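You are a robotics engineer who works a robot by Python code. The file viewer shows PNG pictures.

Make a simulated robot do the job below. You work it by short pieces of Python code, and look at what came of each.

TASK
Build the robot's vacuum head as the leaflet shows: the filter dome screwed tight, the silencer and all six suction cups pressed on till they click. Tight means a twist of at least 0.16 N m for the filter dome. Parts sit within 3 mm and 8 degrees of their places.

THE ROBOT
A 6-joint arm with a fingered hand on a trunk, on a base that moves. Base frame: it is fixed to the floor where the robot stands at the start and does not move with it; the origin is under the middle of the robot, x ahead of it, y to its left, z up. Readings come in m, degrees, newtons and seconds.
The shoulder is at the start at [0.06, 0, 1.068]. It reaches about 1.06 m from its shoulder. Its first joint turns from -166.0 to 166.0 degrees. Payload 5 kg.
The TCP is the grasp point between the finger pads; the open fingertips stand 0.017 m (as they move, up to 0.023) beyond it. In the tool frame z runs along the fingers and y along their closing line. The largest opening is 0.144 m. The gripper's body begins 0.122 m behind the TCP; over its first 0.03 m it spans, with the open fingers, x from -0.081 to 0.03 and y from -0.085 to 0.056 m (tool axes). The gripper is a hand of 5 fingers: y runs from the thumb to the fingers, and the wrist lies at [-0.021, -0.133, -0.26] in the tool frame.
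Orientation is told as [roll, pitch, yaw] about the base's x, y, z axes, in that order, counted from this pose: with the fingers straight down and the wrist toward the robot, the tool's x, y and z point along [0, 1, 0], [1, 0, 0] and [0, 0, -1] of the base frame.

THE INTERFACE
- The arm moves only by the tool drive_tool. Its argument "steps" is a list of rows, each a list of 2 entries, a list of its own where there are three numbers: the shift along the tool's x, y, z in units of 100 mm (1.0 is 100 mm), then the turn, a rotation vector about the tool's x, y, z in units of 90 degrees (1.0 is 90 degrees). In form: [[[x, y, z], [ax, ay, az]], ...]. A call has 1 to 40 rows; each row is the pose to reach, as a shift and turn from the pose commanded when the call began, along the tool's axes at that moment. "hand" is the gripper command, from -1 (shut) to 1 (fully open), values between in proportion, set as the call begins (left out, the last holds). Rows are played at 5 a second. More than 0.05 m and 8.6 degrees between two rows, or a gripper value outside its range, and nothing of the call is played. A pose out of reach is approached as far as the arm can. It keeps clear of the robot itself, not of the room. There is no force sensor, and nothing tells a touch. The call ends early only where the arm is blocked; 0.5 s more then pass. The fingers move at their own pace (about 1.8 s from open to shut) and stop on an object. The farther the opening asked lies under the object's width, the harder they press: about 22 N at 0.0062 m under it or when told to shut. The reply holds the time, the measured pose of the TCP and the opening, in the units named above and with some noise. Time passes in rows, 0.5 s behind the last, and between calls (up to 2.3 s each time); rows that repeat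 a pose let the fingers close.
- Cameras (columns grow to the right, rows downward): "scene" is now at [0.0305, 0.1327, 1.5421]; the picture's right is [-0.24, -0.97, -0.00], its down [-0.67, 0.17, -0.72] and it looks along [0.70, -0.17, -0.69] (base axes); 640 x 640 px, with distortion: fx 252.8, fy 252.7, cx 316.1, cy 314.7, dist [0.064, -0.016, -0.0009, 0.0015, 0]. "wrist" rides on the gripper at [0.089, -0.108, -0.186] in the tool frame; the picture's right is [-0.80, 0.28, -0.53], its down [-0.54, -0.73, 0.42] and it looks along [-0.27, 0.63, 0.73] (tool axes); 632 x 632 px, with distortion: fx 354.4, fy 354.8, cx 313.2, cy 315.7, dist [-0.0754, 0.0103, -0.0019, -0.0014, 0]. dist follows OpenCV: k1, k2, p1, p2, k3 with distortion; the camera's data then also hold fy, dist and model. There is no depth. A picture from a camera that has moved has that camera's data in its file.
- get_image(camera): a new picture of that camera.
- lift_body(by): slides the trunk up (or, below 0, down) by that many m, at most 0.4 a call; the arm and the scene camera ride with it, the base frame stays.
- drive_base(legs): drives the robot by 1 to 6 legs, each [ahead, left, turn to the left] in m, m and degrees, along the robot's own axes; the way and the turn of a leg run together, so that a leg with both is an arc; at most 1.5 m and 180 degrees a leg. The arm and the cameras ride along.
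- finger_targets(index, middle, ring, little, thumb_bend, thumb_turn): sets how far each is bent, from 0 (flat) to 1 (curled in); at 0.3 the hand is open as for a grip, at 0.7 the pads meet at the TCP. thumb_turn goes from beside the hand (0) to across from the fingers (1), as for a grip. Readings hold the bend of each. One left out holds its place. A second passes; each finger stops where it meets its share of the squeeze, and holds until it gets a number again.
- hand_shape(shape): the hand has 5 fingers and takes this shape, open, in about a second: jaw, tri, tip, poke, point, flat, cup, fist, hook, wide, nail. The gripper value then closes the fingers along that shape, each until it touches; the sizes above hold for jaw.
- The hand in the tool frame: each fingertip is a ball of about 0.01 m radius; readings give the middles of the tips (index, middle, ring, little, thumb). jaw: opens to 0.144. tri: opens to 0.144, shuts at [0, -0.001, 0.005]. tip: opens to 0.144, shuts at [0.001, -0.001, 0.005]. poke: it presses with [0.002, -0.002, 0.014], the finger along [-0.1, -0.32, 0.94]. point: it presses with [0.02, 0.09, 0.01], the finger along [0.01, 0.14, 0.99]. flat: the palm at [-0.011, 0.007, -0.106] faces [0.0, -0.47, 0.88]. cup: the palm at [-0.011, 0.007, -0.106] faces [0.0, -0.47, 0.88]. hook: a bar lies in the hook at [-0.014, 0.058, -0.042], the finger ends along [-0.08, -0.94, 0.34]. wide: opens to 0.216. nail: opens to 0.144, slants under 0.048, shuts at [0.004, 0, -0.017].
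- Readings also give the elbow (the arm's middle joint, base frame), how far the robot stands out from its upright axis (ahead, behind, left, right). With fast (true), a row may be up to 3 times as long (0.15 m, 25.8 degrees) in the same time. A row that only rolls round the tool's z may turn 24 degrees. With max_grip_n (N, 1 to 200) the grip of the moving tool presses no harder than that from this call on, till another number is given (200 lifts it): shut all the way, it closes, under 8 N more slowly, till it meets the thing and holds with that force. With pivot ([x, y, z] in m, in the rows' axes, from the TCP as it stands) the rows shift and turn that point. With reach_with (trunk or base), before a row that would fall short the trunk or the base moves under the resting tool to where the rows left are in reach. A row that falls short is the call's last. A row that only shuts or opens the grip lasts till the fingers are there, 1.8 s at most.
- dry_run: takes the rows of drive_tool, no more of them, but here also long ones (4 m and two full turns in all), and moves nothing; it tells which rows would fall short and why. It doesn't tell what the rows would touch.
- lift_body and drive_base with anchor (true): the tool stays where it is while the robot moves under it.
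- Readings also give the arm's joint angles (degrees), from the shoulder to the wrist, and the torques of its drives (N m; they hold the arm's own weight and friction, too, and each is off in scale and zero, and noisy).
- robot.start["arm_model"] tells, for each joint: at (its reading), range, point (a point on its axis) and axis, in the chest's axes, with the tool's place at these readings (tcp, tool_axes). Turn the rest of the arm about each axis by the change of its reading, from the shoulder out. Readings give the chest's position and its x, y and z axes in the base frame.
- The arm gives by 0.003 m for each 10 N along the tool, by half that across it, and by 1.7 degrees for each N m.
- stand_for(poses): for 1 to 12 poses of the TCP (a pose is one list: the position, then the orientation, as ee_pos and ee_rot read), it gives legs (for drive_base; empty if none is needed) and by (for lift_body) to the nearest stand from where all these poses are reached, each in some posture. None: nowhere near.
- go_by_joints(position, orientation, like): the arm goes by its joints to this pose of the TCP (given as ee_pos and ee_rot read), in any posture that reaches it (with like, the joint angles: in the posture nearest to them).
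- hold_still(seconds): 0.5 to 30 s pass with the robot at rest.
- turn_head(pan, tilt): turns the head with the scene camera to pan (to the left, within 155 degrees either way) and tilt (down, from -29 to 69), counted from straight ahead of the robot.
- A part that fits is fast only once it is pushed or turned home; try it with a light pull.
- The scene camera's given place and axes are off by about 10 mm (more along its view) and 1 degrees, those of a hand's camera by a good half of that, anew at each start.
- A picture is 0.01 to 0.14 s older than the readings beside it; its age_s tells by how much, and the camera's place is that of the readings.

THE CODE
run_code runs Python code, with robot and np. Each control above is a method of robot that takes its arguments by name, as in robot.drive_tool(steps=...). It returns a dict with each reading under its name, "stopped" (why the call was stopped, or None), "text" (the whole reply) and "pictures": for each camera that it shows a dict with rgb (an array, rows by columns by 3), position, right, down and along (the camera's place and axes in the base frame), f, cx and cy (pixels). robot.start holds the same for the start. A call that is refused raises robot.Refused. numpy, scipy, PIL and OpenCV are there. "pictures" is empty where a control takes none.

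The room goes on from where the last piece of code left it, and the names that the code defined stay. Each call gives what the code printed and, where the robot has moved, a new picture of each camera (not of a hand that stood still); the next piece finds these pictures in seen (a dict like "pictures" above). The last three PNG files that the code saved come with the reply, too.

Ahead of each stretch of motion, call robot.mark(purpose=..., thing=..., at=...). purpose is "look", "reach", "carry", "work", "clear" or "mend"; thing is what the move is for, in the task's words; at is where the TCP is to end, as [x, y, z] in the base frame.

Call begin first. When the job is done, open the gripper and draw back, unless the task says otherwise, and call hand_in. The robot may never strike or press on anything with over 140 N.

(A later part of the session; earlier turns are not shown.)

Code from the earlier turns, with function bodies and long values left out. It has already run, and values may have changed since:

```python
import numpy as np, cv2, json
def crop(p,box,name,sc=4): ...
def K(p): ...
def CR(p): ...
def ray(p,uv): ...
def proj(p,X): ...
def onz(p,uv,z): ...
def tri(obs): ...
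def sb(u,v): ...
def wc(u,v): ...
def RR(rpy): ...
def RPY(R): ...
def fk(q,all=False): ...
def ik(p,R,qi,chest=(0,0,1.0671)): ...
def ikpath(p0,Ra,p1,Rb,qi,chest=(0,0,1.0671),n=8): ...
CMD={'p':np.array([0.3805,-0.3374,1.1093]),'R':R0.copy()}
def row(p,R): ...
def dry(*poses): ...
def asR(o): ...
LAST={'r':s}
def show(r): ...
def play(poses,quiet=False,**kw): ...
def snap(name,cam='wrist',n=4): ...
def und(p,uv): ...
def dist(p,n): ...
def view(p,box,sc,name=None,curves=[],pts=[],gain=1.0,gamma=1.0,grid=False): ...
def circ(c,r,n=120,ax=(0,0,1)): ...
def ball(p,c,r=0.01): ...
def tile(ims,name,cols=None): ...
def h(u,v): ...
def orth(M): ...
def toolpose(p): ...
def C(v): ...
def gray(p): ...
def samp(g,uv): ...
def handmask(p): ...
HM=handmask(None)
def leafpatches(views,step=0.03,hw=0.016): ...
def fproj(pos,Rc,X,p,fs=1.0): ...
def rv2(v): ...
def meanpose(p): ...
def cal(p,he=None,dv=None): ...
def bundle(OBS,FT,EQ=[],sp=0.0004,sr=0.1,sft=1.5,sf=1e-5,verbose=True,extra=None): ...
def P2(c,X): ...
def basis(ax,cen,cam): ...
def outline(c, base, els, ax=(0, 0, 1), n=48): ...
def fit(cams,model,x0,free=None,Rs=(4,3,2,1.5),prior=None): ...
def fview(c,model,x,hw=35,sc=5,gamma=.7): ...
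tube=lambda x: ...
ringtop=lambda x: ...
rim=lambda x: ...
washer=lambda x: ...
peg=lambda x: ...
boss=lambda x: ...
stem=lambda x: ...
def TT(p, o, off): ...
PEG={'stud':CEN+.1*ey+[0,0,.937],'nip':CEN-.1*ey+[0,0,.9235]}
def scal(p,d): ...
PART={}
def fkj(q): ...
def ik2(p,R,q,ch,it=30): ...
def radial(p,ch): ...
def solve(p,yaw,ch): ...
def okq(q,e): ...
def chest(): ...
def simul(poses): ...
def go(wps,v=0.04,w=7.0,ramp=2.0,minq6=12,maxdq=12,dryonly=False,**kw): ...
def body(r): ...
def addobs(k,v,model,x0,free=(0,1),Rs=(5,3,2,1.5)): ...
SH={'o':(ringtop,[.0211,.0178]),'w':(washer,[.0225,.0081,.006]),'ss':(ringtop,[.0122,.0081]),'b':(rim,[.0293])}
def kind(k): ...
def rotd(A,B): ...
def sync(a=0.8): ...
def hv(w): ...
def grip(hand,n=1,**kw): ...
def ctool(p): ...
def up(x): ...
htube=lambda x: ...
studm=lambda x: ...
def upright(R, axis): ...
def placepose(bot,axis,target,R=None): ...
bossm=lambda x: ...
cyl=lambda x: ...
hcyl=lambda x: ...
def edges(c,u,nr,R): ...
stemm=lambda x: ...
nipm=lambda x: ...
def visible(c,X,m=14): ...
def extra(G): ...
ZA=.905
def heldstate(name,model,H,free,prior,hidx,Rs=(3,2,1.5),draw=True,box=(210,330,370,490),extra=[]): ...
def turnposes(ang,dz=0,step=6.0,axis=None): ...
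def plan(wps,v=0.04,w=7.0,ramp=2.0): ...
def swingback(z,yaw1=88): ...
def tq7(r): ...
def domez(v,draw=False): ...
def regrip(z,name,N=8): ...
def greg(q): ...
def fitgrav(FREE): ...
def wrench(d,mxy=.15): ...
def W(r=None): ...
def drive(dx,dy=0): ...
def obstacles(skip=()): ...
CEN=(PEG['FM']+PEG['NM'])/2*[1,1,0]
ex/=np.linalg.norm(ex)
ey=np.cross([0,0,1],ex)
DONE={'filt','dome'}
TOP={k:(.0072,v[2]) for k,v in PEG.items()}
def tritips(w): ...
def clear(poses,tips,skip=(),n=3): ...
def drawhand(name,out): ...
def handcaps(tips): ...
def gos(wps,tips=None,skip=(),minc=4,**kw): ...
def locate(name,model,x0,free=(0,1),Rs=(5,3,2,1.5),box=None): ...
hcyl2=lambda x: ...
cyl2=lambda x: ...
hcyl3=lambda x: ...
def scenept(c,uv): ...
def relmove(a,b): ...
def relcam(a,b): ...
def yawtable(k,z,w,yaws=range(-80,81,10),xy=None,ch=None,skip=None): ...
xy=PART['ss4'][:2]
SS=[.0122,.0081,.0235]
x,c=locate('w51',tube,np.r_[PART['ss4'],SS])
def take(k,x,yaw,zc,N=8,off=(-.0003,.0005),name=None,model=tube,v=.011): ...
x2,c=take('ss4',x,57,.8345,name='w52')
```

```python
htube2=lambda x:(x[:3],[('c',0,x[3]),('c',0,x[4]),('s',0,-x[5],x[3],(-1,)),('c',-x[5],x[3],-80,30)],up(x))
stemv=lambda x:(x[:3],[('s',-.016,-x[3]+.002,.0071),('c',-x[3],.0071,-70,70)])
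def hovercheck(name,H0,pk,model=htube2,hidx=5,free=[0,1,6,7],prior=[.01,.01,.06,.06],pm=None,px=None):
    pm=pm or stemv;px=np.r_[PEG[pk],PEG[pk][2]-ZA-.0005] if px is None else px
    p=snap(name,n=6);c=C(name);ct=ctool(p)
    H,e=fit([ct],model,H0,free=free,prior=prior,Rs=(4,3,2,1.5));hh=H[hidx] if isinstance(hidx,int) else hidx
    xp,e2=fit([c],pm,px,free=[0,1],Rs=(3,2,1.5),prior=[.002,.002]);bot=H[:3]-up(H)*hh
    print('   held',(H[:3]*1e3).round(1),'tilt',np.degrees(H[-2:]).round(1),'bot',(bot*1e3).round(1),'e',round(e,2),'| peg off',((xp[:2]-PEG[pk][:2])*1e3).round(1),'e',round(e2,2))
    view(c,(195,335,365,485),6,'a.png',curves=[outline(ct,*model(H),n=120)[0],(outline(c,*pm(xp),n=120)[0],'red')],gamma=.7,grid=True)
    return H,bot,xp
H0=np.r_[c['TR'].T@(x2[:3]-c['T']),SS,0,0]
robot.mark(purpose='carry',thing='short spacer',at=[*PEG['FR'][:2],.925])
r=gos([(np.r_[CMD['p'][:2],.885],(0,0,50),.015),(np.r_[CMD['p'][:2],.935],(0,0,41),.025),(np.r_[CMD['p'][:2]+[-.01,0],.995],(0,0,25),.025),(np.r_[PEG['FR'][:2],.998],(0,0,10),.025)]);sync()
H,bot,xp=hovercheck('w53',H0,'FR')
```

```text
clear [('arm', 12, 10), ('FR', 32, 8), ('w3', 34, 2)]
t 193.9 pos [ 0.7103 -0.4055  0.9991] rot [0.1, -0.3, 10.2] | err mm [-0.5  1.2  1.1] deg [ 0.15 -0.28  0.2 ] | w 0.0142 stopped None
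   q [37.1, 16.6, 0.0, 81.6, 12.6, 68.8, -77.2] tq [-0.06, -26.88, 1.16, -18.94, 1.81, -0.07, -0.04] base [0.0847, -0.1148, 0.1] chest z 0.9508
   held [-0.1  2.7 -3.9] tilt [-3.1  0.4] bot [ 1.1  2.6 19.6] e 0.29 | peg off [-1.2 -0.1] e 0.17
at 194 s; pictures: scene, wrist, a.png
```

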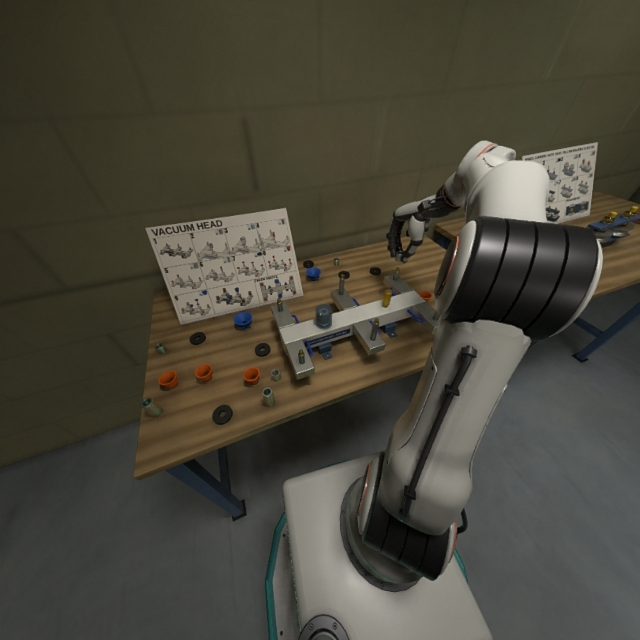

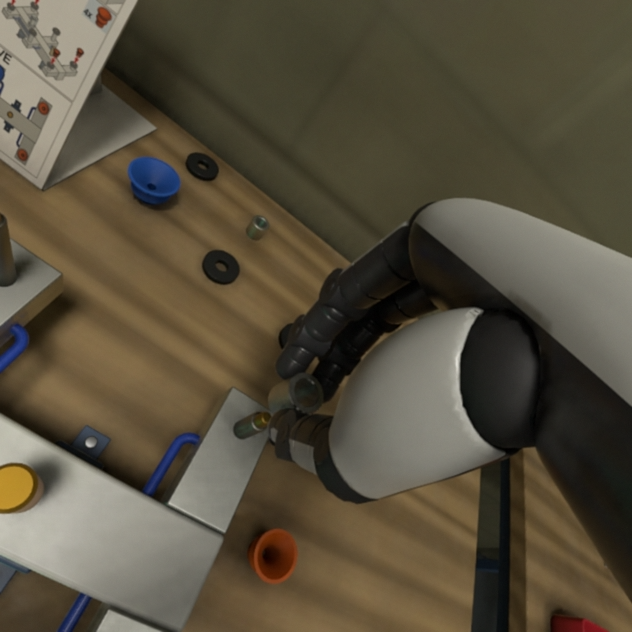

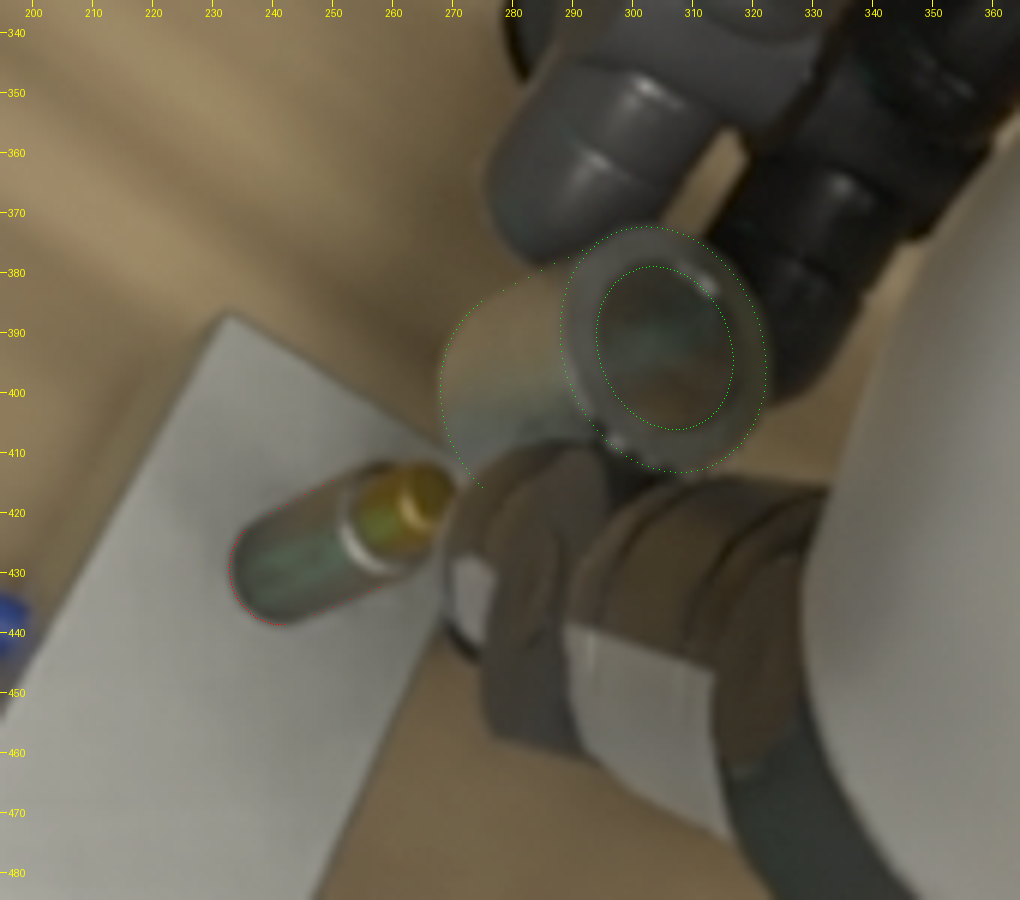

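```python
def slideon(H,hh,xp,pk,zmid,zend,tf=.5,name=None,model=htube2,k=.7):
    mid=H[:3]-up(H)*hh/2;Hh=H.copy();Hh[-2:]*=tf;ax=up(Hh);bot=mid-ax*hh/2
    xy=PEG[pk][:2]+k*(xp[:2]-PEG[pk][:2])
    pp,R=placepose(bot,ax,np.r_[xy,zmid]);ztip=PEG[pk][2]
    r=go([(pp+[0,0,ztip+.006-zmid],R,.01),(pp,R,.005)],ramp=1.5);w=W()
    if w[2]<-3.5:
        print('   blocked?');return False
    d=np.r_[-np.clip(w[:2],-4,4)*.0002*(np.abs(w[:2])>1.8),zend-zmid]
    r=go([(pp+d,R,.007)],ramp=1.5);w=W();return True
ok=slideon(H,.0235,xp,'FR',.931,.9062)
Hn,b,c=heldstate('w54',htube2,H,[0,1,6,7],[.01,.01,.06,.06],5)
```

```text
t 195.9 pos [ 0.7074 -0.4062  0.9514] rot [-1.5, 0.1, 10.2] | err mm [0.  1.3 0.8] deg [-0.02  0.3   0.06] | w 0.0148 stopped None
   q [36.7, 16.5, 0.0, 88.4, 16.3, 60.7, -78.9] tq [1.22, -26.88, 1.17, -17.14, 1.58, 0.1, -0.06] base [0.0847, -0.1148, 0.1] chest z 0.9509
   F [-2.1  0.3 -0.2] M [ 0.07 -0.06  0.13]
t 197.1 pos [ 0.7082 -0.4083  0.9247] rot [-1.5, 0.2, 10.2] | err mm [ 0.4 -0.8 -1.1] deg [-0.04  0.4   0.06] | w 0.0148 stopped None
   q [36.8, 17.5, 0.0, 90.5, 18.6, 57.6, -80.2] tq [-0.11, -27.19, 1.07, -17.77, 1.84, -0.22, -0.06] base [0.0847, -0.1148, 0.1] chest z 0.9508
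   F [ 1.   0.5 -0.4] M [-0.05  0.02  0.11]
   held [-0.3  3.1 -3.9] tilt [-2.8  2. ] e 0.2 | bottom [ 710.1 -407.6  905.4] lean [ 2.3 -0.9] T-cmd [ 0.2 -0.8 -0.8]
at 197 s; pictures: scene, wrist, a.png
```

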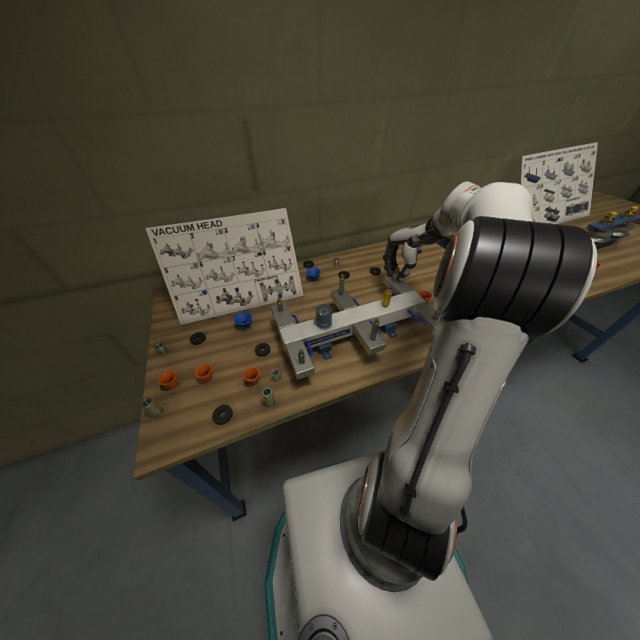

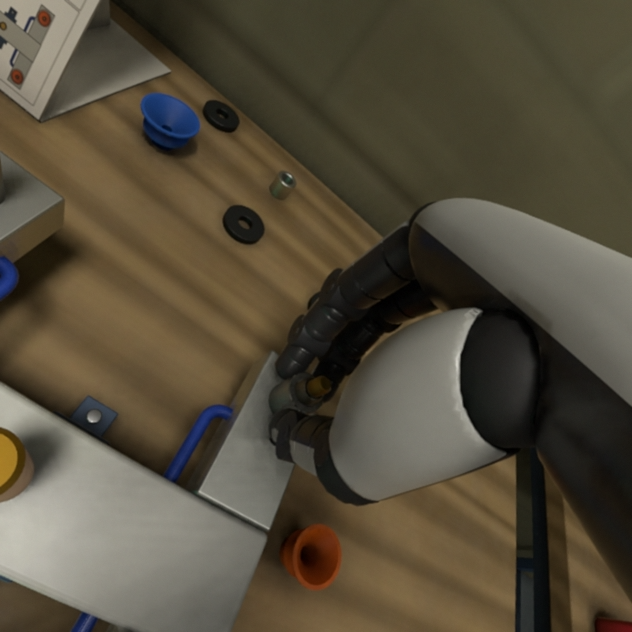

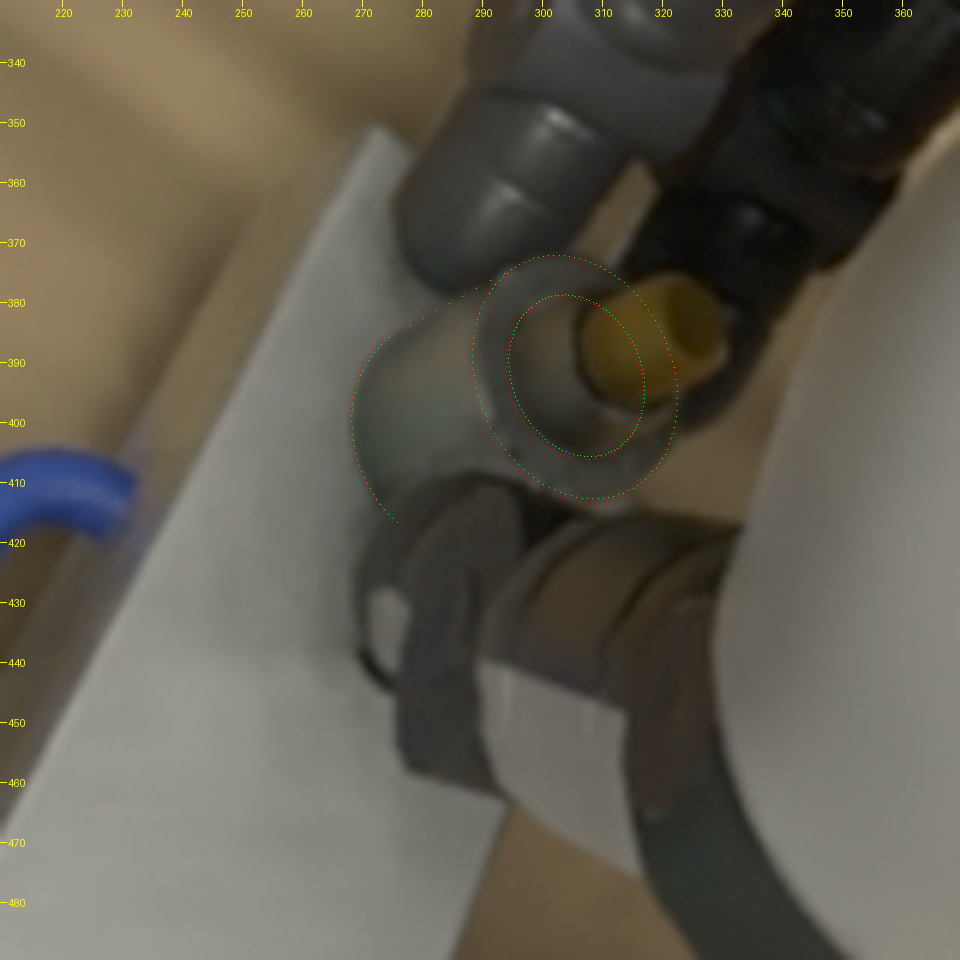

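```python
TOP['FR']=(.0122,.95)
def hp(g): return cv2.GaussianBlur(g,(0,0),1.2)-cv2.GaussianBlur(g,(0,0),8)
def wallscore(a,va,vb):
    b,z=np.meshgrid(np.arange(-.55,.05,.002),np.arange(.87,1.15,.002));X=CEN+a*ex+b[...,None]*ey+z[...,None]*np.array([0,0,1.]);ims=[];M=np.ones(b.shape,bool)
    for v in (va,vb):
        c=C(v);uv=P2(c,X.reshape(-1,3)).reshape(b.shape+(2,));im=c['rgb'].astype(np.float32)
        m=((im[...,1]>im[...,0]*.9)&(im[...,1]>im[...,2]*1.2)&(im[...,1]<110)&(HM==0)).astype(np.uint8);m=cv2.erode(cv2.medianBlur(m,5),np.ones((25,25),np.uint8),borderValue=0)
        M&=cv2.remap(m,uv[...,0].astype(np.float32),uv[...,1].astype(np.float32),cv2.INTER_NEAREST)>0;ims.append(samp(hp(gray(c)),uv))
    return (round(float(np.corrcoef(ims[0][M],ims[1][M])[0,1]),2) if M.sum()>500 else None)
for va,vb in [('w1','w34'),('w1','w35'),('w37','w34'),('w0','w37')]:
    print(va,vb,[(round(a,2),wallscore(a,va,vb)) for a in np.arange(.44,.66,.02)])
for k in ['ss3','w1','b2']: print(k,(PART[k]-CEN)@ex)
```

```text
w1 w34 [(np.float64(0.44), 0.71), (np.float64(0.46), 0.89), (np.float64(0.48), 0.94), (np.float64(0.5), 0.86), (np.float64(0.52), 0.69), (np.float64(0.54), 0.56), (np.float64(0.56), 0.5), (np.float64(0.58), 0.45), (np.float64(0.6), 0.4), (np.float64(0.62), 0.37), (np.float64(0.64), 0.35), (np.float64(0.66), 0.35)]
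w1 w35 [(np.float64(0.44), 0.7), (np.float64(0.46), 0.83), (np.float64(0.48), 0.9), (np.float64(0.5), 0.85), (np.float64(0.52), 0.41), (np.float64(0.54), 0.29), (np.float64(0.56), 0.05), (np.float64(0.58), 0.01), (np.float64(0.6), -0.06), (np.float64(0.62), -0.08), (np.float64(0.64), -0.05), (np.float64(0.66), 0.03)]
w37 w34 [(np.float64(0.44), -0.06), (np.float64(0.46), 0.59), (np.float64(0.48), 0.95), (np.float64(0.5), 0.8), (np.float64(0.52), 0.2), (np.float64(0.54), -0.04), (np.float64(0.56), -0.23), (np.float64(0.58), -0.19), (np.float64(0.6), -0.12), (np.float64(0.62), -0.07), (np.float64(0.64), -0.05), (np.float64(0.66), -0.02)]
w0 w37 [(np.float64(0.44), 0.88), (np.float64(0.46), 0.92), (np.float64(0.48), 0.93), (np.float64(0.5), 0.91), (np.float64(0.52), 0.71), (np.float64(0.54), 0.57), (np.float64(0.56), 0.35), (np.float64(0.58), 0.07), (np.float64(0.6), -0.05), (np.float64(0.62), -0.09), (np.float64(0.64), -0.1), (np.float64(0.66), -0.08)]
ss3 0.373949678203142
w1 0.4129316609498052
b2 0.31241630570238393
at 197 s; pictures: none, as the robot has not moved
```

```python
_ob=obstacles
def obstacles(skip=()):
    b,z=np.meshgrid(np.arange(-.4,.25,.01),np.arange(.82,1.15,.01))
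    return _ob(skip)+[('wall',CEN+.48*ex+b.reshape(-1,1)*ey+z.reshape(-1,1)*np.array([0,0,1.]))]
def release(thing,w=.04,zup=1.0):
    robot.mark(purpose='clear',thing=thing,at=[*CMD['p'][:2],zup]);r=grip(hv(w),quiet=True);sync()
release('short spacer')
xy=PART['ss3'][:2]
robot.mark(purpose='reach',thing='short spacer',at=[*xy,.84])
r=gos([(CMD['p']+[0,0,.025],None,.012),(np.r_[CMD['p'][:2],.99],(0,0,5),.03),((.81,-.36,.97),(0,0,-5)),(np.r_[xy-[.005,0],.915],(0,0,-10)),(np.r_[xy,.883],None,.015)],skip=['FR','arm'],v=.033,minc=2);sync()
x,c=locate('w55',tube,np.r_[PART['ss3'],SS])
```

```text
tips [[0.0129, 0.0297, 0.0058], [-0.0119, 0.03, 0.0044], [-0.0004, -0.0315, 0.0046]]
   clear [('arm', 5, 0), ('beam', 27, 8), ('ss3', 28, 8)]
t 203.0 pos [ 0.9736 -0.2867  0.883 ] rot [0.0, 0.1, -10.0] | err mm [ 0.9 -0.8  0. ] deg [0.02 0.1  0.  ] | w 0.0403 stopped None
   q [13.3, 51.8, 0.0, 43.0, -12.3, 56.3, -19.4] tq [0.5, -39.56, 1.09, -18.73, 0.27, -1.69, -0.04] base [0.0847, -0.1148, 0.1] chest z 0.9508
   found [ 970.9 -286.7  843.9] moved [-1.7 -0.8  0. ] e 0.16 tool [-1.4 -2.3 38.4]
at 203 s; pictures: scene, wrist, a.png
```

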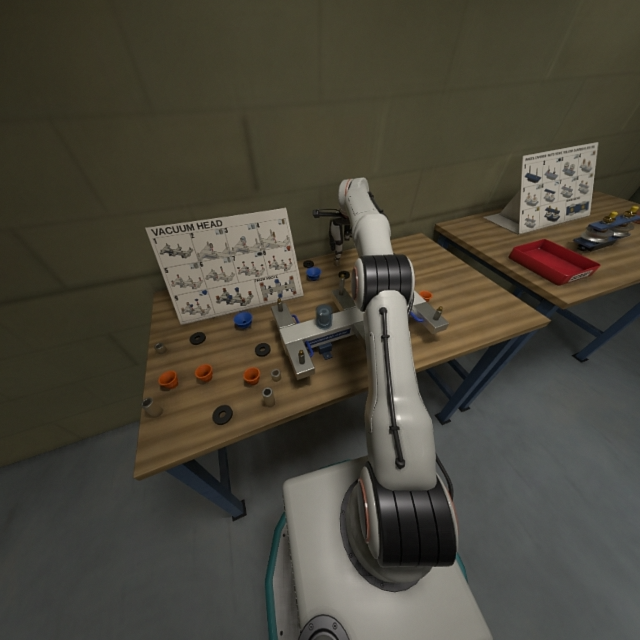

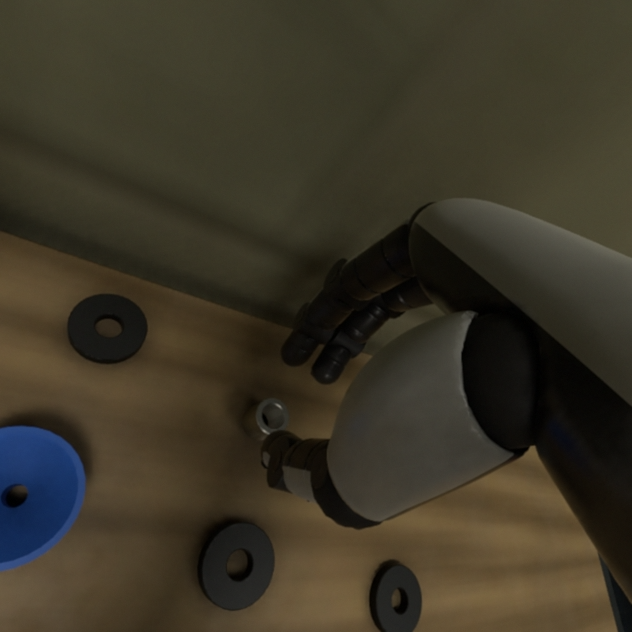

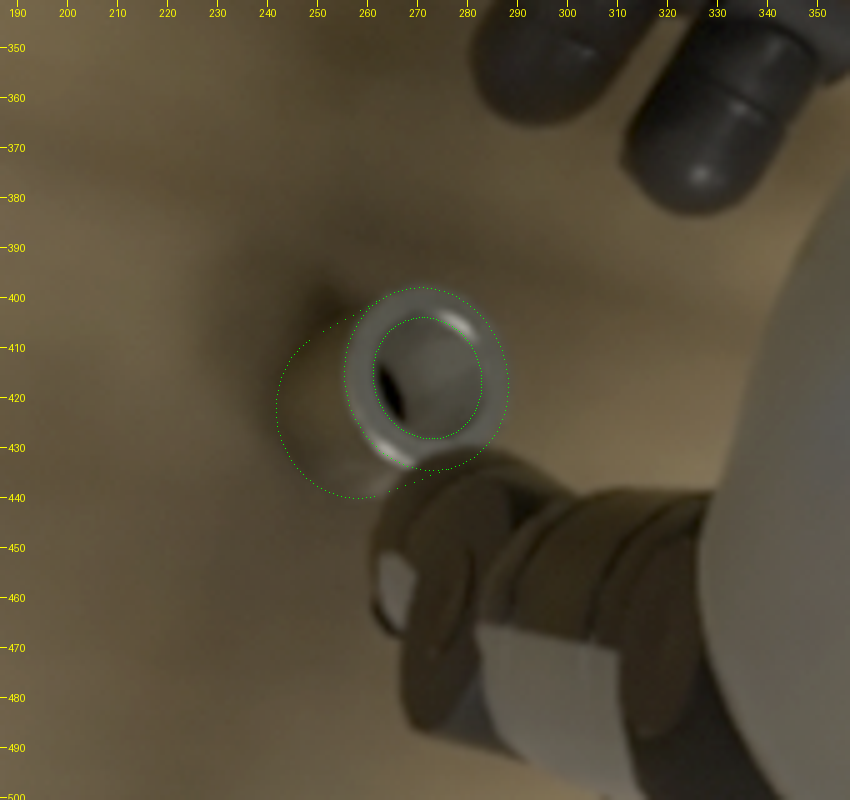

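```python
x2,c=take('ss3',x,-10,.8345,name='w56')
H0=np.r_[c['TR'].T@(x2[:3]-c['T']),SS,0,0]
for k in ['w1','w2','w3','b2']:
    m,par=SH[kind(k)];xx,e=fit([C('w55')],m,np.r_[PART[k],par],free=[0,1]);print(k,((xx[:2]-PART[k][:2])*1e3).round(1),round(e,2));PART[k]=xx[:3]
```

```text
clear [('w2', 22, 8), ('wall', 30, 1), ('b2', 74, 9)]
t 204.6 pos [ 0.9708 -0.2874  0.8386] rot [0.0, 0.1, -10.0] | err mm [ 0.3 -1.1 -0.9] deg [0.02 0.1  0.  ] | w 0.0403 stopped None
   q [13.6, 51.6, 0.0, 49.3, -9.7, 49.2, -18.0] tq [0.25, -39.7, 1.06, -18.52, 0.26, -1.79, 0.02] base [0.0847, -0.1148, 0.1] chest z 0.9508
   F [-0.6  0.5  1. ] M [-0.11 -0.04 -0.03]
t 206.1 pos [ 0.9709 -0.2874  0.8391] rot [0.0, 0.1, -10.0] | err mm [ 0.1 -0.2 -0.3] deg [-0.    0.07 -0.01] | w 0.0179 stopped None
   q [13.6, 51.5, 0.0, 49.3, -9.7, 49.1, -18.0] tq [0.63, -40.07, 1.05, -18.46, 0.39, -1.62, 0.02] base [0.0847, -0.1148, 0.1] chest z 0.9508
   tips [[0.0134, 0.0176, 0.0059], [-0.0117, 0.0134, 0.006], [-0.0003, -0.0234, 0.0029]]
   F [-1.7  0.5  1.5] M [ 0.   -0.07  0.01]
   found [ 970.6 -285.4  843.9] moved [-0.4  1.3  0. ] e 0.29 tool [ 1.9 -0.8 -4.1]
w1 [-0.9 -0.9] 0.36
w2 [-2.2 -1.1] 0.2
w3 [2.4 0. ] 0.2
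b2 [-1.5 -1.1] 0.03
at 206 s; pictures: scene, wrist, a.png
```

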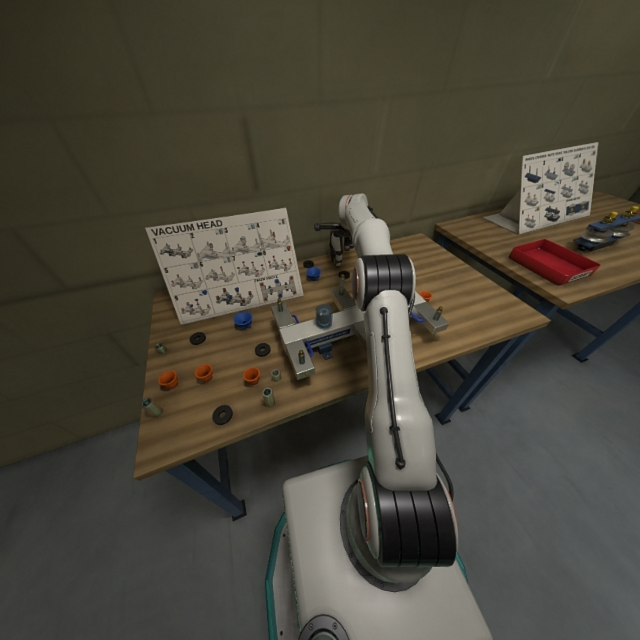

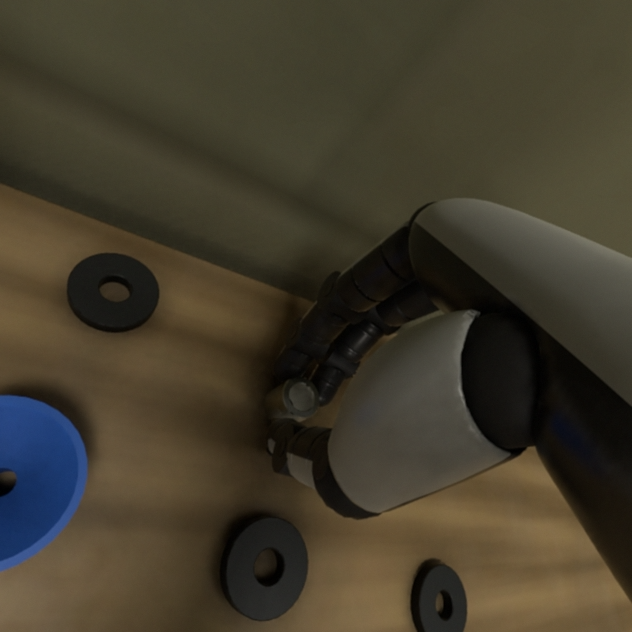

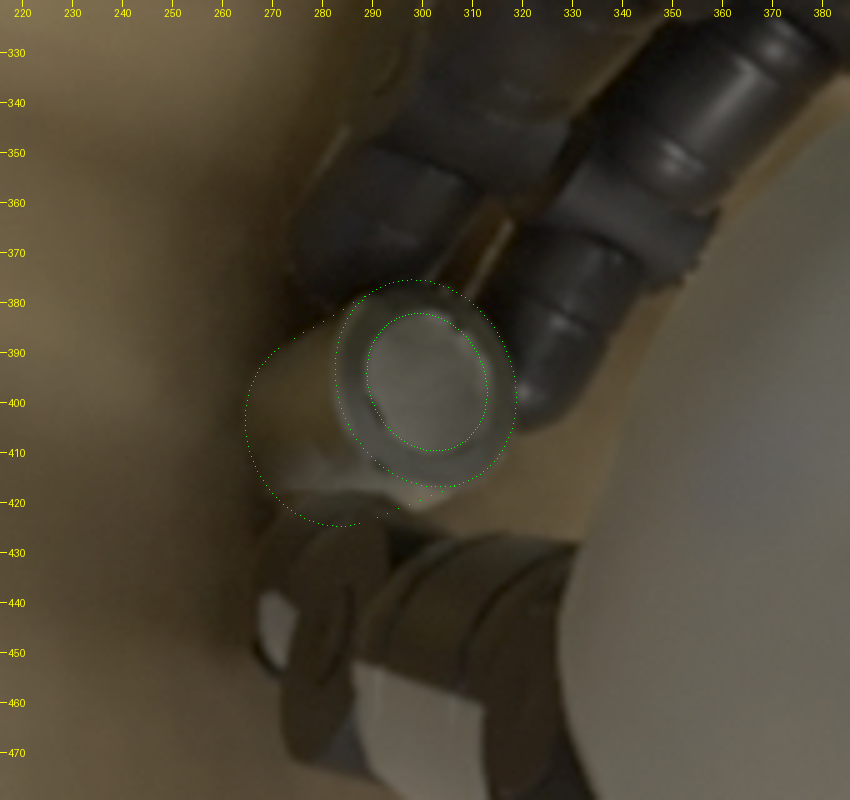

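```python
def driveto(x,y=-.12):
    b=LAST['r']['robot x, y, heading'];dy=y-b[1];return drive(float(x-b[0]),float(dy if abs(dy)>.012 else 0))
robot.mark(purpose='carry',thing='short spacer',at=[*PEG['NR'][:2],.925])
r=gos([(CMD['p']+[0,0,.035],None,.015),((.93,-.31,.94),None),((.83,-.39,1.01),(0,0,-15))],v=.033,minc=2)
driveto(-.06)
r=gos([(np.r_[PEG['NR'][:2],1.005],(0,0,-15)),(np.r_[PEG['NR'][:2],.998],None,.015)]);sync()
H,bot,xp=hovercheck('w57',H0,'NR',prior=[.01,.01,.15,.15]);print(r['fingertips'])
```

```text
clear [('w2', 32, 8), ('wall', 38, 1), ('w1', 73, 0)]
t 209.0 pos [ 0.8285 -0.3886  1.0097] rot [0.1, -0.2, -14.9] | err mm [-1.5  1.4 -0.3] deg [ 0.05 -0.22  0.1 ] | w 0.0137 stopped None
   q [25.0, 26.8, 0.0, 65.8, -8.0, 59.4, -28.9] tq [0.0, -31.31, 1.9, -18.78, 0.57, -1.37, 0.06] base [0.0847, -0.1148, 0.1] chest z 0.9509
t 210.4 pos [ 0.6853 -0.3876  1.0082] rot [0.0, -0.1, -14.9] | err mm [ 0.1 -0.1  0.1] deg [-0.02  0.04  0.02] | w 0.015 stopped None
   q [24.9, 26.9, 0.0, 65.6, -8.2, 59.5, -28.8] tq [0.03, -31.72, 1.44, -19.46, 0.58, -1.5, -0.09] base [-0.0648, -0.1192, 0.0] chest z 0.9523
   clear [('NR', 33, 2), ('FR', 43, 2), ('nip', 68, 8)]
t 213.0 pos [ 0.5117 -0.4299  0.9987] rot [0.2, 0.2, -14.9] | err mm [-0.5 -0.2  0.7] deg [0.24 0.14 0.1 ] | w 0.0155 stopped None
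   q [38.2, 5.3, 0.0, 95.7, 5.0, 53.7, -46.7] tq [0.63, -22.71, 1.24, -19.09, 1.04, -1.18, 0.02] base [-0.065, -0.1192, 0.0] chest z 0.9504
   held [ 0.4 -0.5 -4.1] tilt [-0.9  0.6] bot [ 0.7 -0.7 19.4] e 0.16 | peg off [-0.1  0.4] e 0.11
[[0.0111, 0.0165, 0.0055], [-0.0127, 0.0144, 0.0047], [-0.0362, -0.0069, -0.0929], [-0.0533, -0.0079, -0.1005], [-0.0002, -0.0207, 0.004]]
at 213 s; pictures: scene, wrist, a.png
```

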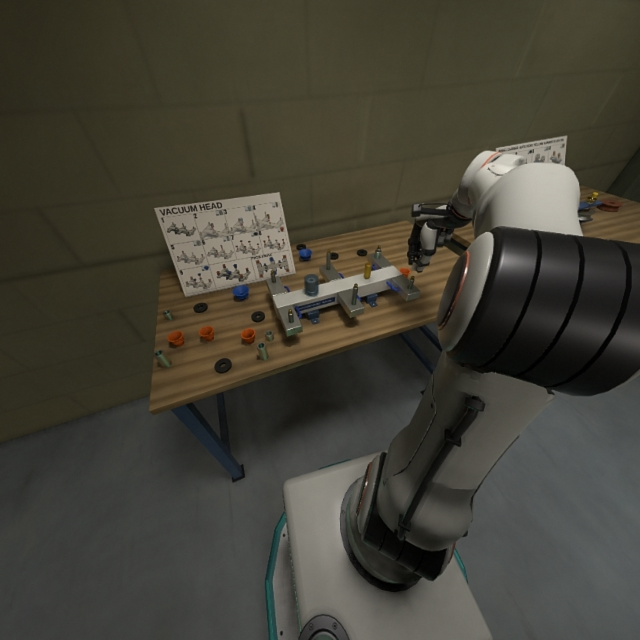

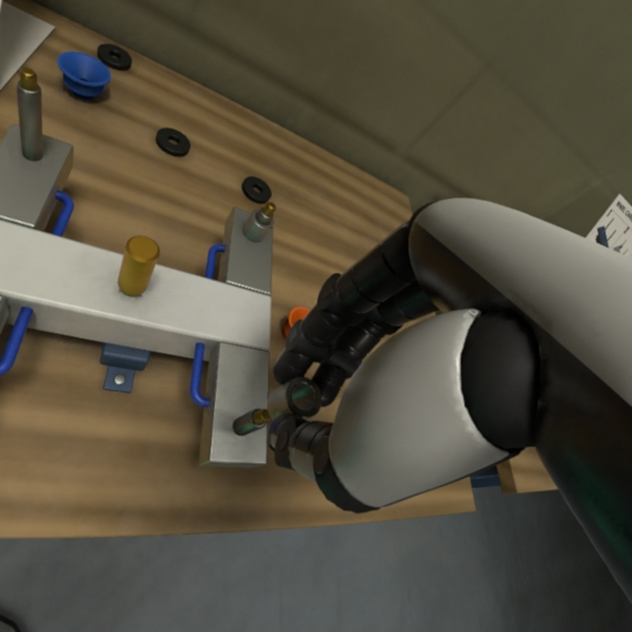

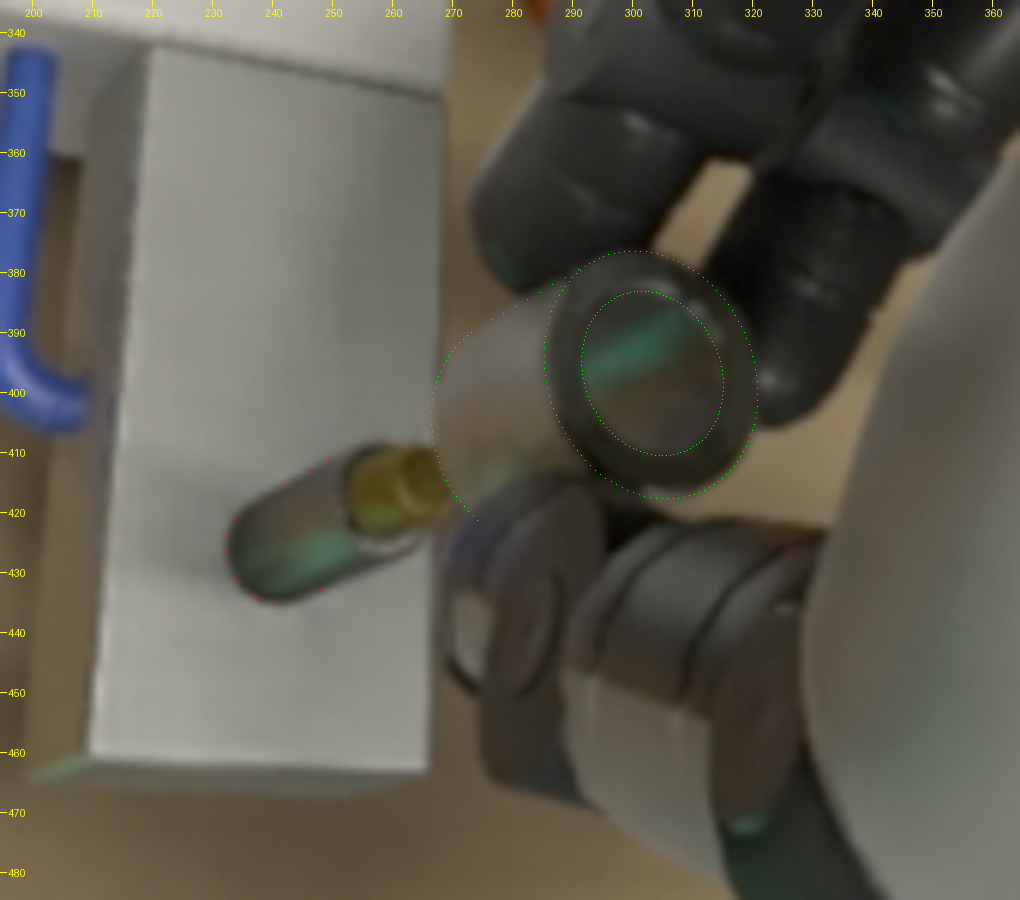

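```python
ok=slideon(H,.0235,xp,'NR',.931,.9062)
Hn,b,c=heldstate('w58',htube2,H,[0,1,6,7],[.01,.01,.06,.06],5)
TOP['NR']=(.0122,.95)
yawtable('ss2',.84,.04);yawtable('ss1',.84,.04);yawtable('ls1',.866,.04);yawtable('ls2',.866,.04)
```

```text
t 215.1 pos [ 0.5121 -0.4304  0.9509] rot [-0.4, -0.3, -14.9] | err mm [-0.4 -0.3  0.5] deg [ 0.04 -0.02  0.07] | w 0.0155 stopped None
   q [38.0, 6.2, 0.0, 101.5, 9.7, 45.5, -47.8] tq [1.22, -22.72, 1.42, -17.77, 1.15, -1.14, -0.03] base [-0.065, -0.1192, 0.0] chest z 0.9504
   F [-0.  -0.3 -0.9] M [ 0.1  -0.11  0.08]
t 216.6 pos [ 0.5128 -0.4304  0.925 ] rot [-0.4, -0.2, -14.9] | err mm [ 0.3 -0.3 -0.6] deg [0.07 0.08 0.07] | w 0.0155 stopped None
   q [38.0, 7.3, 0.0, 103.8, 12.4, 41.9, -48.8] tq [0.38, -23.49, 1.15, -18.44, 1.13, -1.09, -0.02] base [-0.065, -0.1192, 0.0] chest z 0.9505
   F [0.4 0.3 0.4] M [0.02 0.   0.1 ]
   held [ 0.1 -0.3 -4.1] tilt [-1.1  1.1] e 0.2 | bottom [ 512.5 -430.5  906.2] lean [ 0.7 -0.9] T-cmd [ 0.5 -1.   0. ]
ss2 -80:-13arm3 -70:-12arm1 -60:-12NL13 -50:-16NL13 -40:-17NL13 -30:-11NL13 -20:-11beam3 -10:-11arm5 0:-11arm6 10:-12arm7 20:-11arm7 30:-11arm7 40:-9arm6 50:-13arm10 60:-18arm10 70:-20arm10 80:-19arm10
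ss1 -20:43w42 -10:48w42 0:53w42 10:58w47 20:60o19 30:60w48 40:55w48 50:50w48 60:45w48 70:41w48
ls1 -80:24o10 -70:19o10 -60:15o10 -50:12o10 -40:12o10 -30:11o10 -20:13o10 -10:12o12 0:12o12 10:11o12 20:13o12 30:17o12 40:22o12 50:27o12 60:33o12 70:38o12 80:44o12
ls2 -80:1arm1 -70:0arm3 -60:2arm3 -50:4arm3 -40:9arm3 -30:16arm3 -20:11arm7 -10:6arm7 0:7arm7 10:9arm7 20:13arm7 30:18o32 40:16o32 50:16o32 60:18o32 70:21o32 80:21arm9
at 217 s; pictures: scene, wrist, a.png
```

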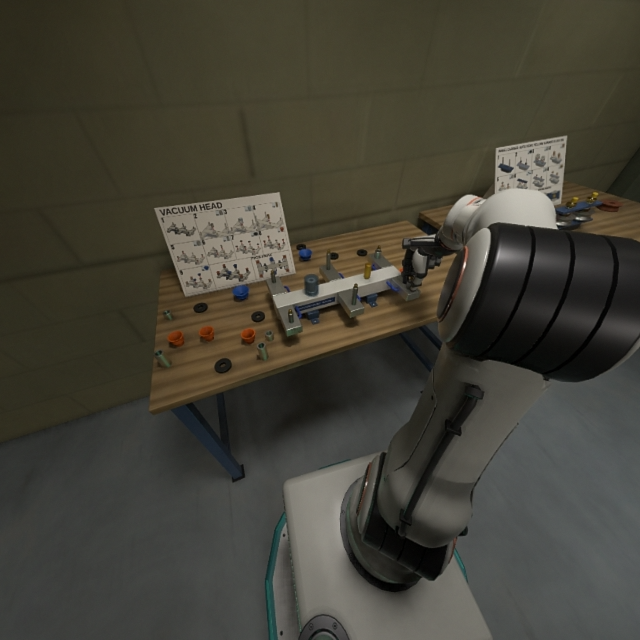

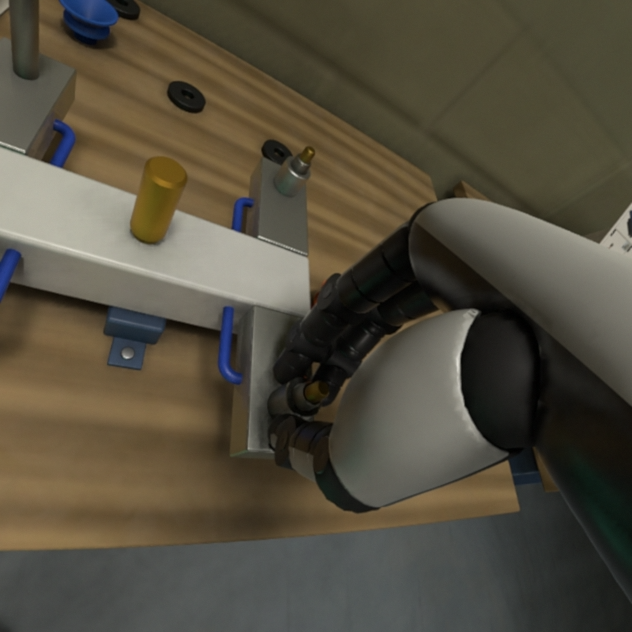

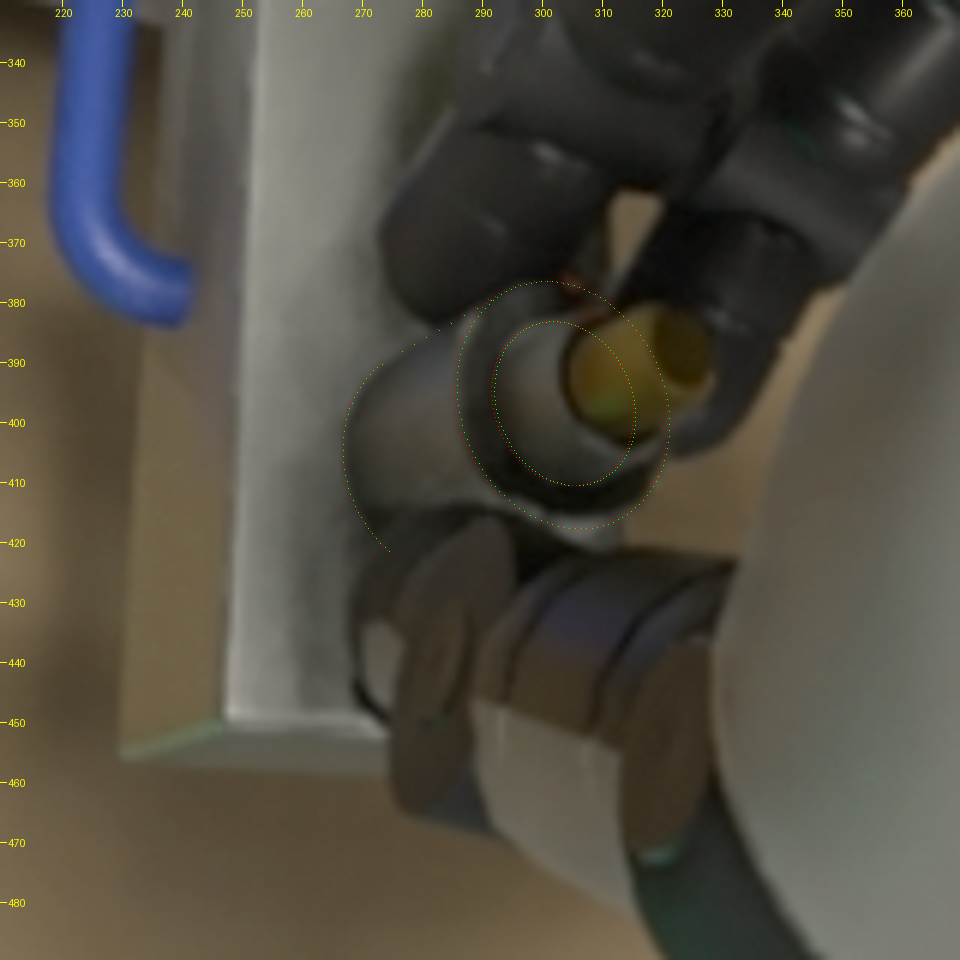

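```python
def Rl(yaw,lean,pitch=0): return rv2([0,0,np.radians(yaw)])@RR((-lean,pitch,0))
print(Rl(0,15)@np.array([0,0,-1.]))
for lean in (10,15,20,25):
    out=[]
    for yw in range(-20,61,10):
        R=Rl(yw,lean);g=np.r_[PART['ss2'][:2],.8357]-R@np.array([0,0,.005])
        cl=clear([(g+[0,0,dz],R) for dz in (0,.015,.03,.05)],tritips(.036),skip=['ss2'],n=1);q,e=ik2(g,R,solve(g,yw,chest())[0],chest());out.append(f'{yw}:{cl[0][1]}{cl[0][0]}{cl[0][2]}(q6 {q[5]:.0f})')
    print(lean,' '.join(out))
c=C('w6');print([((onz(c,uv,ZA)-CEN)@ey).round(4) for uv in [(325,516),(240,590),(200,628)]])
c=C('w22');print([(((onz(c,uv,ZA)-CEN)@ex).round(4),((onz(c,uv,ZA)-CEN)@ey).round(4)) for uv in [(52,410),(0,505),(96,317),(155,210),(211,237)]])
```

```text
[0.     0.2588 0.9659]
10 -20:-11arm6(q6 56) -10:-12arm6(q6 47) 0:-11arm6(q6 38) 10:-9arm6(q6 29) 20:-12arm6(q6 22) 30:-9beam7(q6 19) 40:-5o30(q6 22) 50:-10o30(q6 29) 60:-11arm10(q6 38)
15 -20:-8arm7(q6 62) -10:-8arm7(q6 53) 0:-9arm7(q6 44) 10:-10arm7(q6 34) 20:-7arm7(q6 25) 30:-3beam7(q6 19) 40:-6o30(q6 17) 50:-8o30(q6 23) 60:-11o30(q6 31)
20 -20:-8arm7(q6 68) -10:-7arm7(q6 59) 0:-5arm7(q6 50) 10:-3arm7(q6 40) 20:0arm7(q6 30) 30:-2o30(q6 21) 40:-7o30(q6 14) 50:-6o30(q6 16) 60:-10o30(q6 24)
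25 -20:-2arm7(q6 74) -10:-1arm7(q6 65) 0:1ls29(q6 56) 10:0ls29(q6 46) 20:4ls29(q6 35) 30:-4o30(q6 24) 40:-8o30(q6 14) 50:-8o30(q6 10) 60:-10o30(q6 17)
[np.float64(0.2248), np.float64(0.2237), np.float64(0.2221)]
[(np.float64(-0.0314), np.float64(0.2218)), (np.float64(-0.0781), np.float64(0.2241)), (np.float64(0.0266), np.float64(0.2233)), (np.float64(0.1243), np.float64(0.2225)), (np.float64(0.1245), np.float64(0.1774))]
at 217 s; pictures: none, as the robot has not moved
```

```python
_ob2=obstacles
def obstacles(skip=()):
    def boxpts(a0,a1,b0,b1):
        a,b,z=np.meshgrid(np.linspace(a0,a1,int((a1-a0)/.006)+2),np.linspace(b0,b1,int((b1-b0)/.008)+2),[.87,.882,.894,ZA+.0005]);return CEN+a.reshape(-1,1)*ex+b.reshape(-1,1)*ey+z.reshape(-1,1)*[0,0,1]
    O=[o for o in _ob2(skip) if o[0] not in('arm','beam')]
    if 'arm' not in skip: O+=[('beam',boxpts(-.03,.03,-.2235,.2235))]+[('arm',boxpts(-.125,.125,b-.0232,b+.0232)) for b in (-.2,0,.2)]
    return O
def Rl(yaw,lean,pitch=0): return rv2([0,0,np.radians(yaw)])@RR((lean,pitch,0))
print(Rl(0,15)@np.array([0,0,-1.]))
def Rl(yaw,lean,pitch=0): return rv2([0,0,np.radians(yaw)])@RR((-lean,pitch,0))
for lean in (14,18,22):
  for pitch in (-5,0,5):
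    out=[]
    for yw in range(10,36,5):
        R=Rl(yw,lean,pitch);g=np.r_[PART['ss2'][:2],.8365]-R@np.array([0,0,.005])
        cl=clear([(g+[0,0,dz],R) for dz in (0,.015,.03,.05)],tritips(.032),skip=['ss2'],n=2);out.append(f'{yw}:'+'/'.join(f'{a[1]}{a[0]}.{a[2]}' for a in cl))
    print(lean,pitch,' '.join(out))
```

```text
[ 0.     -0.2588  0.9659]
14 -5 10:-8arm.7/5ls2.9 15:-7arm.7/6beam.7 20:-5arm.7/3beam.7 25:-4arm.7/1beam.7 30:-2arm.7/0o3.0 35:-3o3.0/0arm.7
14 0 10:-8arm.7/3beam.7 15:-7arm.7/0beam.7 20:-5arm.7/-1beam.7 25:-3arm.7/-1beam.7 30:0beam.7/0arm.7 35:-3o3.0/3beam.7
14 5 10:-8arm.7/-3beam.7 15:-7arm.7/-5beam.7 20:-4beam.7/-3arm.7 25:-1beam.7/-1arm.7 30:1o3.0/2beam.7 35:-3o3.0/6beam.7
18 -5 10:-3arm.7/2ls2.9 15:-2arm.7/5ls2.9 20:0arm.7/7o3.0 25:1arm.7/3o3.0 30:-1o3.0/3arm.7 35:-5o3.0/5arm.7
18 0 10:-3arm.7/5beam.7 15:-1arm.7/4beam.7 20:1arm.7/3beam.7 25:3arm.7/3o3.0 30:0o3.0/5arm.7 35:-4o3.0/8beam.7
18 5 10:-3arm.7/0beam.7 15:-1arm.7/0beam.7 20:2arm.7/2beam.7 25:3o3.0/4beam.7 30:-1o3.0/7beam.7 35:-6o3.0/10beam.7
22 -5 10:-1ls2.9/3arm.7 15:2ls2.9/4arm.7 20:4ls2.9/5arm.7 25:2o3.0/6ls2.10 30:-2o3.0/8ls2.10 35:-6o3.0/10arm.7
22 0 10:3arm.7/3ls2.9 15:4arm.7/5ls2.9 20:6o3.0/6arm.7 25:1o3.0/8arm.7 30:-2o3.0/10arm.7 35:-5o3.0/13arm.7
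22 5 10:2arm.7/5beam.7 15:4arm.7/5beam.7 20:6o3.0/7arm.7 25:1o3.0/9beam.7 30:-3o3.0/12beam.7 35:-8o3.0/15beam.7
at 217 s; pictures: none, as the robot has not moved
```

```python
release('short spacer',zup=1.02)
xy=PART['ss1'][:2]
robot.mark(purpose='reach',thing='short spacer',at=[*xy,.84])
r=gos([(CMD['p']+[0,0,.025],None,.012),(np.r_[CMD['p'][:2]+[.005,.01],1.03],None,.035),((.55,-.1,1.03),(0,0,5),.045),((.6,.15,.98),(0,0,20),.045),(np.r_[xy-[.003,.003],.92],(0,0,28)),(np.r_[xy,.883],None,.015)],skip=['NR'],minc=2);sync()
x,c=locate('w59',tube,np.r_[PART['ss1'],SS])
```

```text
tips [[0.0134, 0.0296, 0.0062], [-0.0132, 0.0295, 0.0054], [-0.0003, -0.0305, 0.003]]
   clear [('arm', 6, 0), ('ss1', 27, 0), ('beam', 29, 0)]
t 225.0 pos [0.6738 0.3531 0.8817] rot [-0.3, 0.0, 28.2] | err mm [ 0.3  0.5 -1.3] deg [-0.26 -0.14  0.2 ] | w 0.0397 stopped None
   q [-34.5, 44.6, 0.0, 55.4, -19.3, 50.4, -3.8] tq [1.18, -37.49, 0.99, -18.08, -0.04, -1.72, -0.03] base [-0.065, -0.1192, 0.0] chest z 0.9513
   found [673.6 352.2 843.9] moved [ 0.  -0.4  0. ] e 0.27 tool [-0.6 -0.2 37.4]
at 225 s; pictures: scene, wrist, a.png
```

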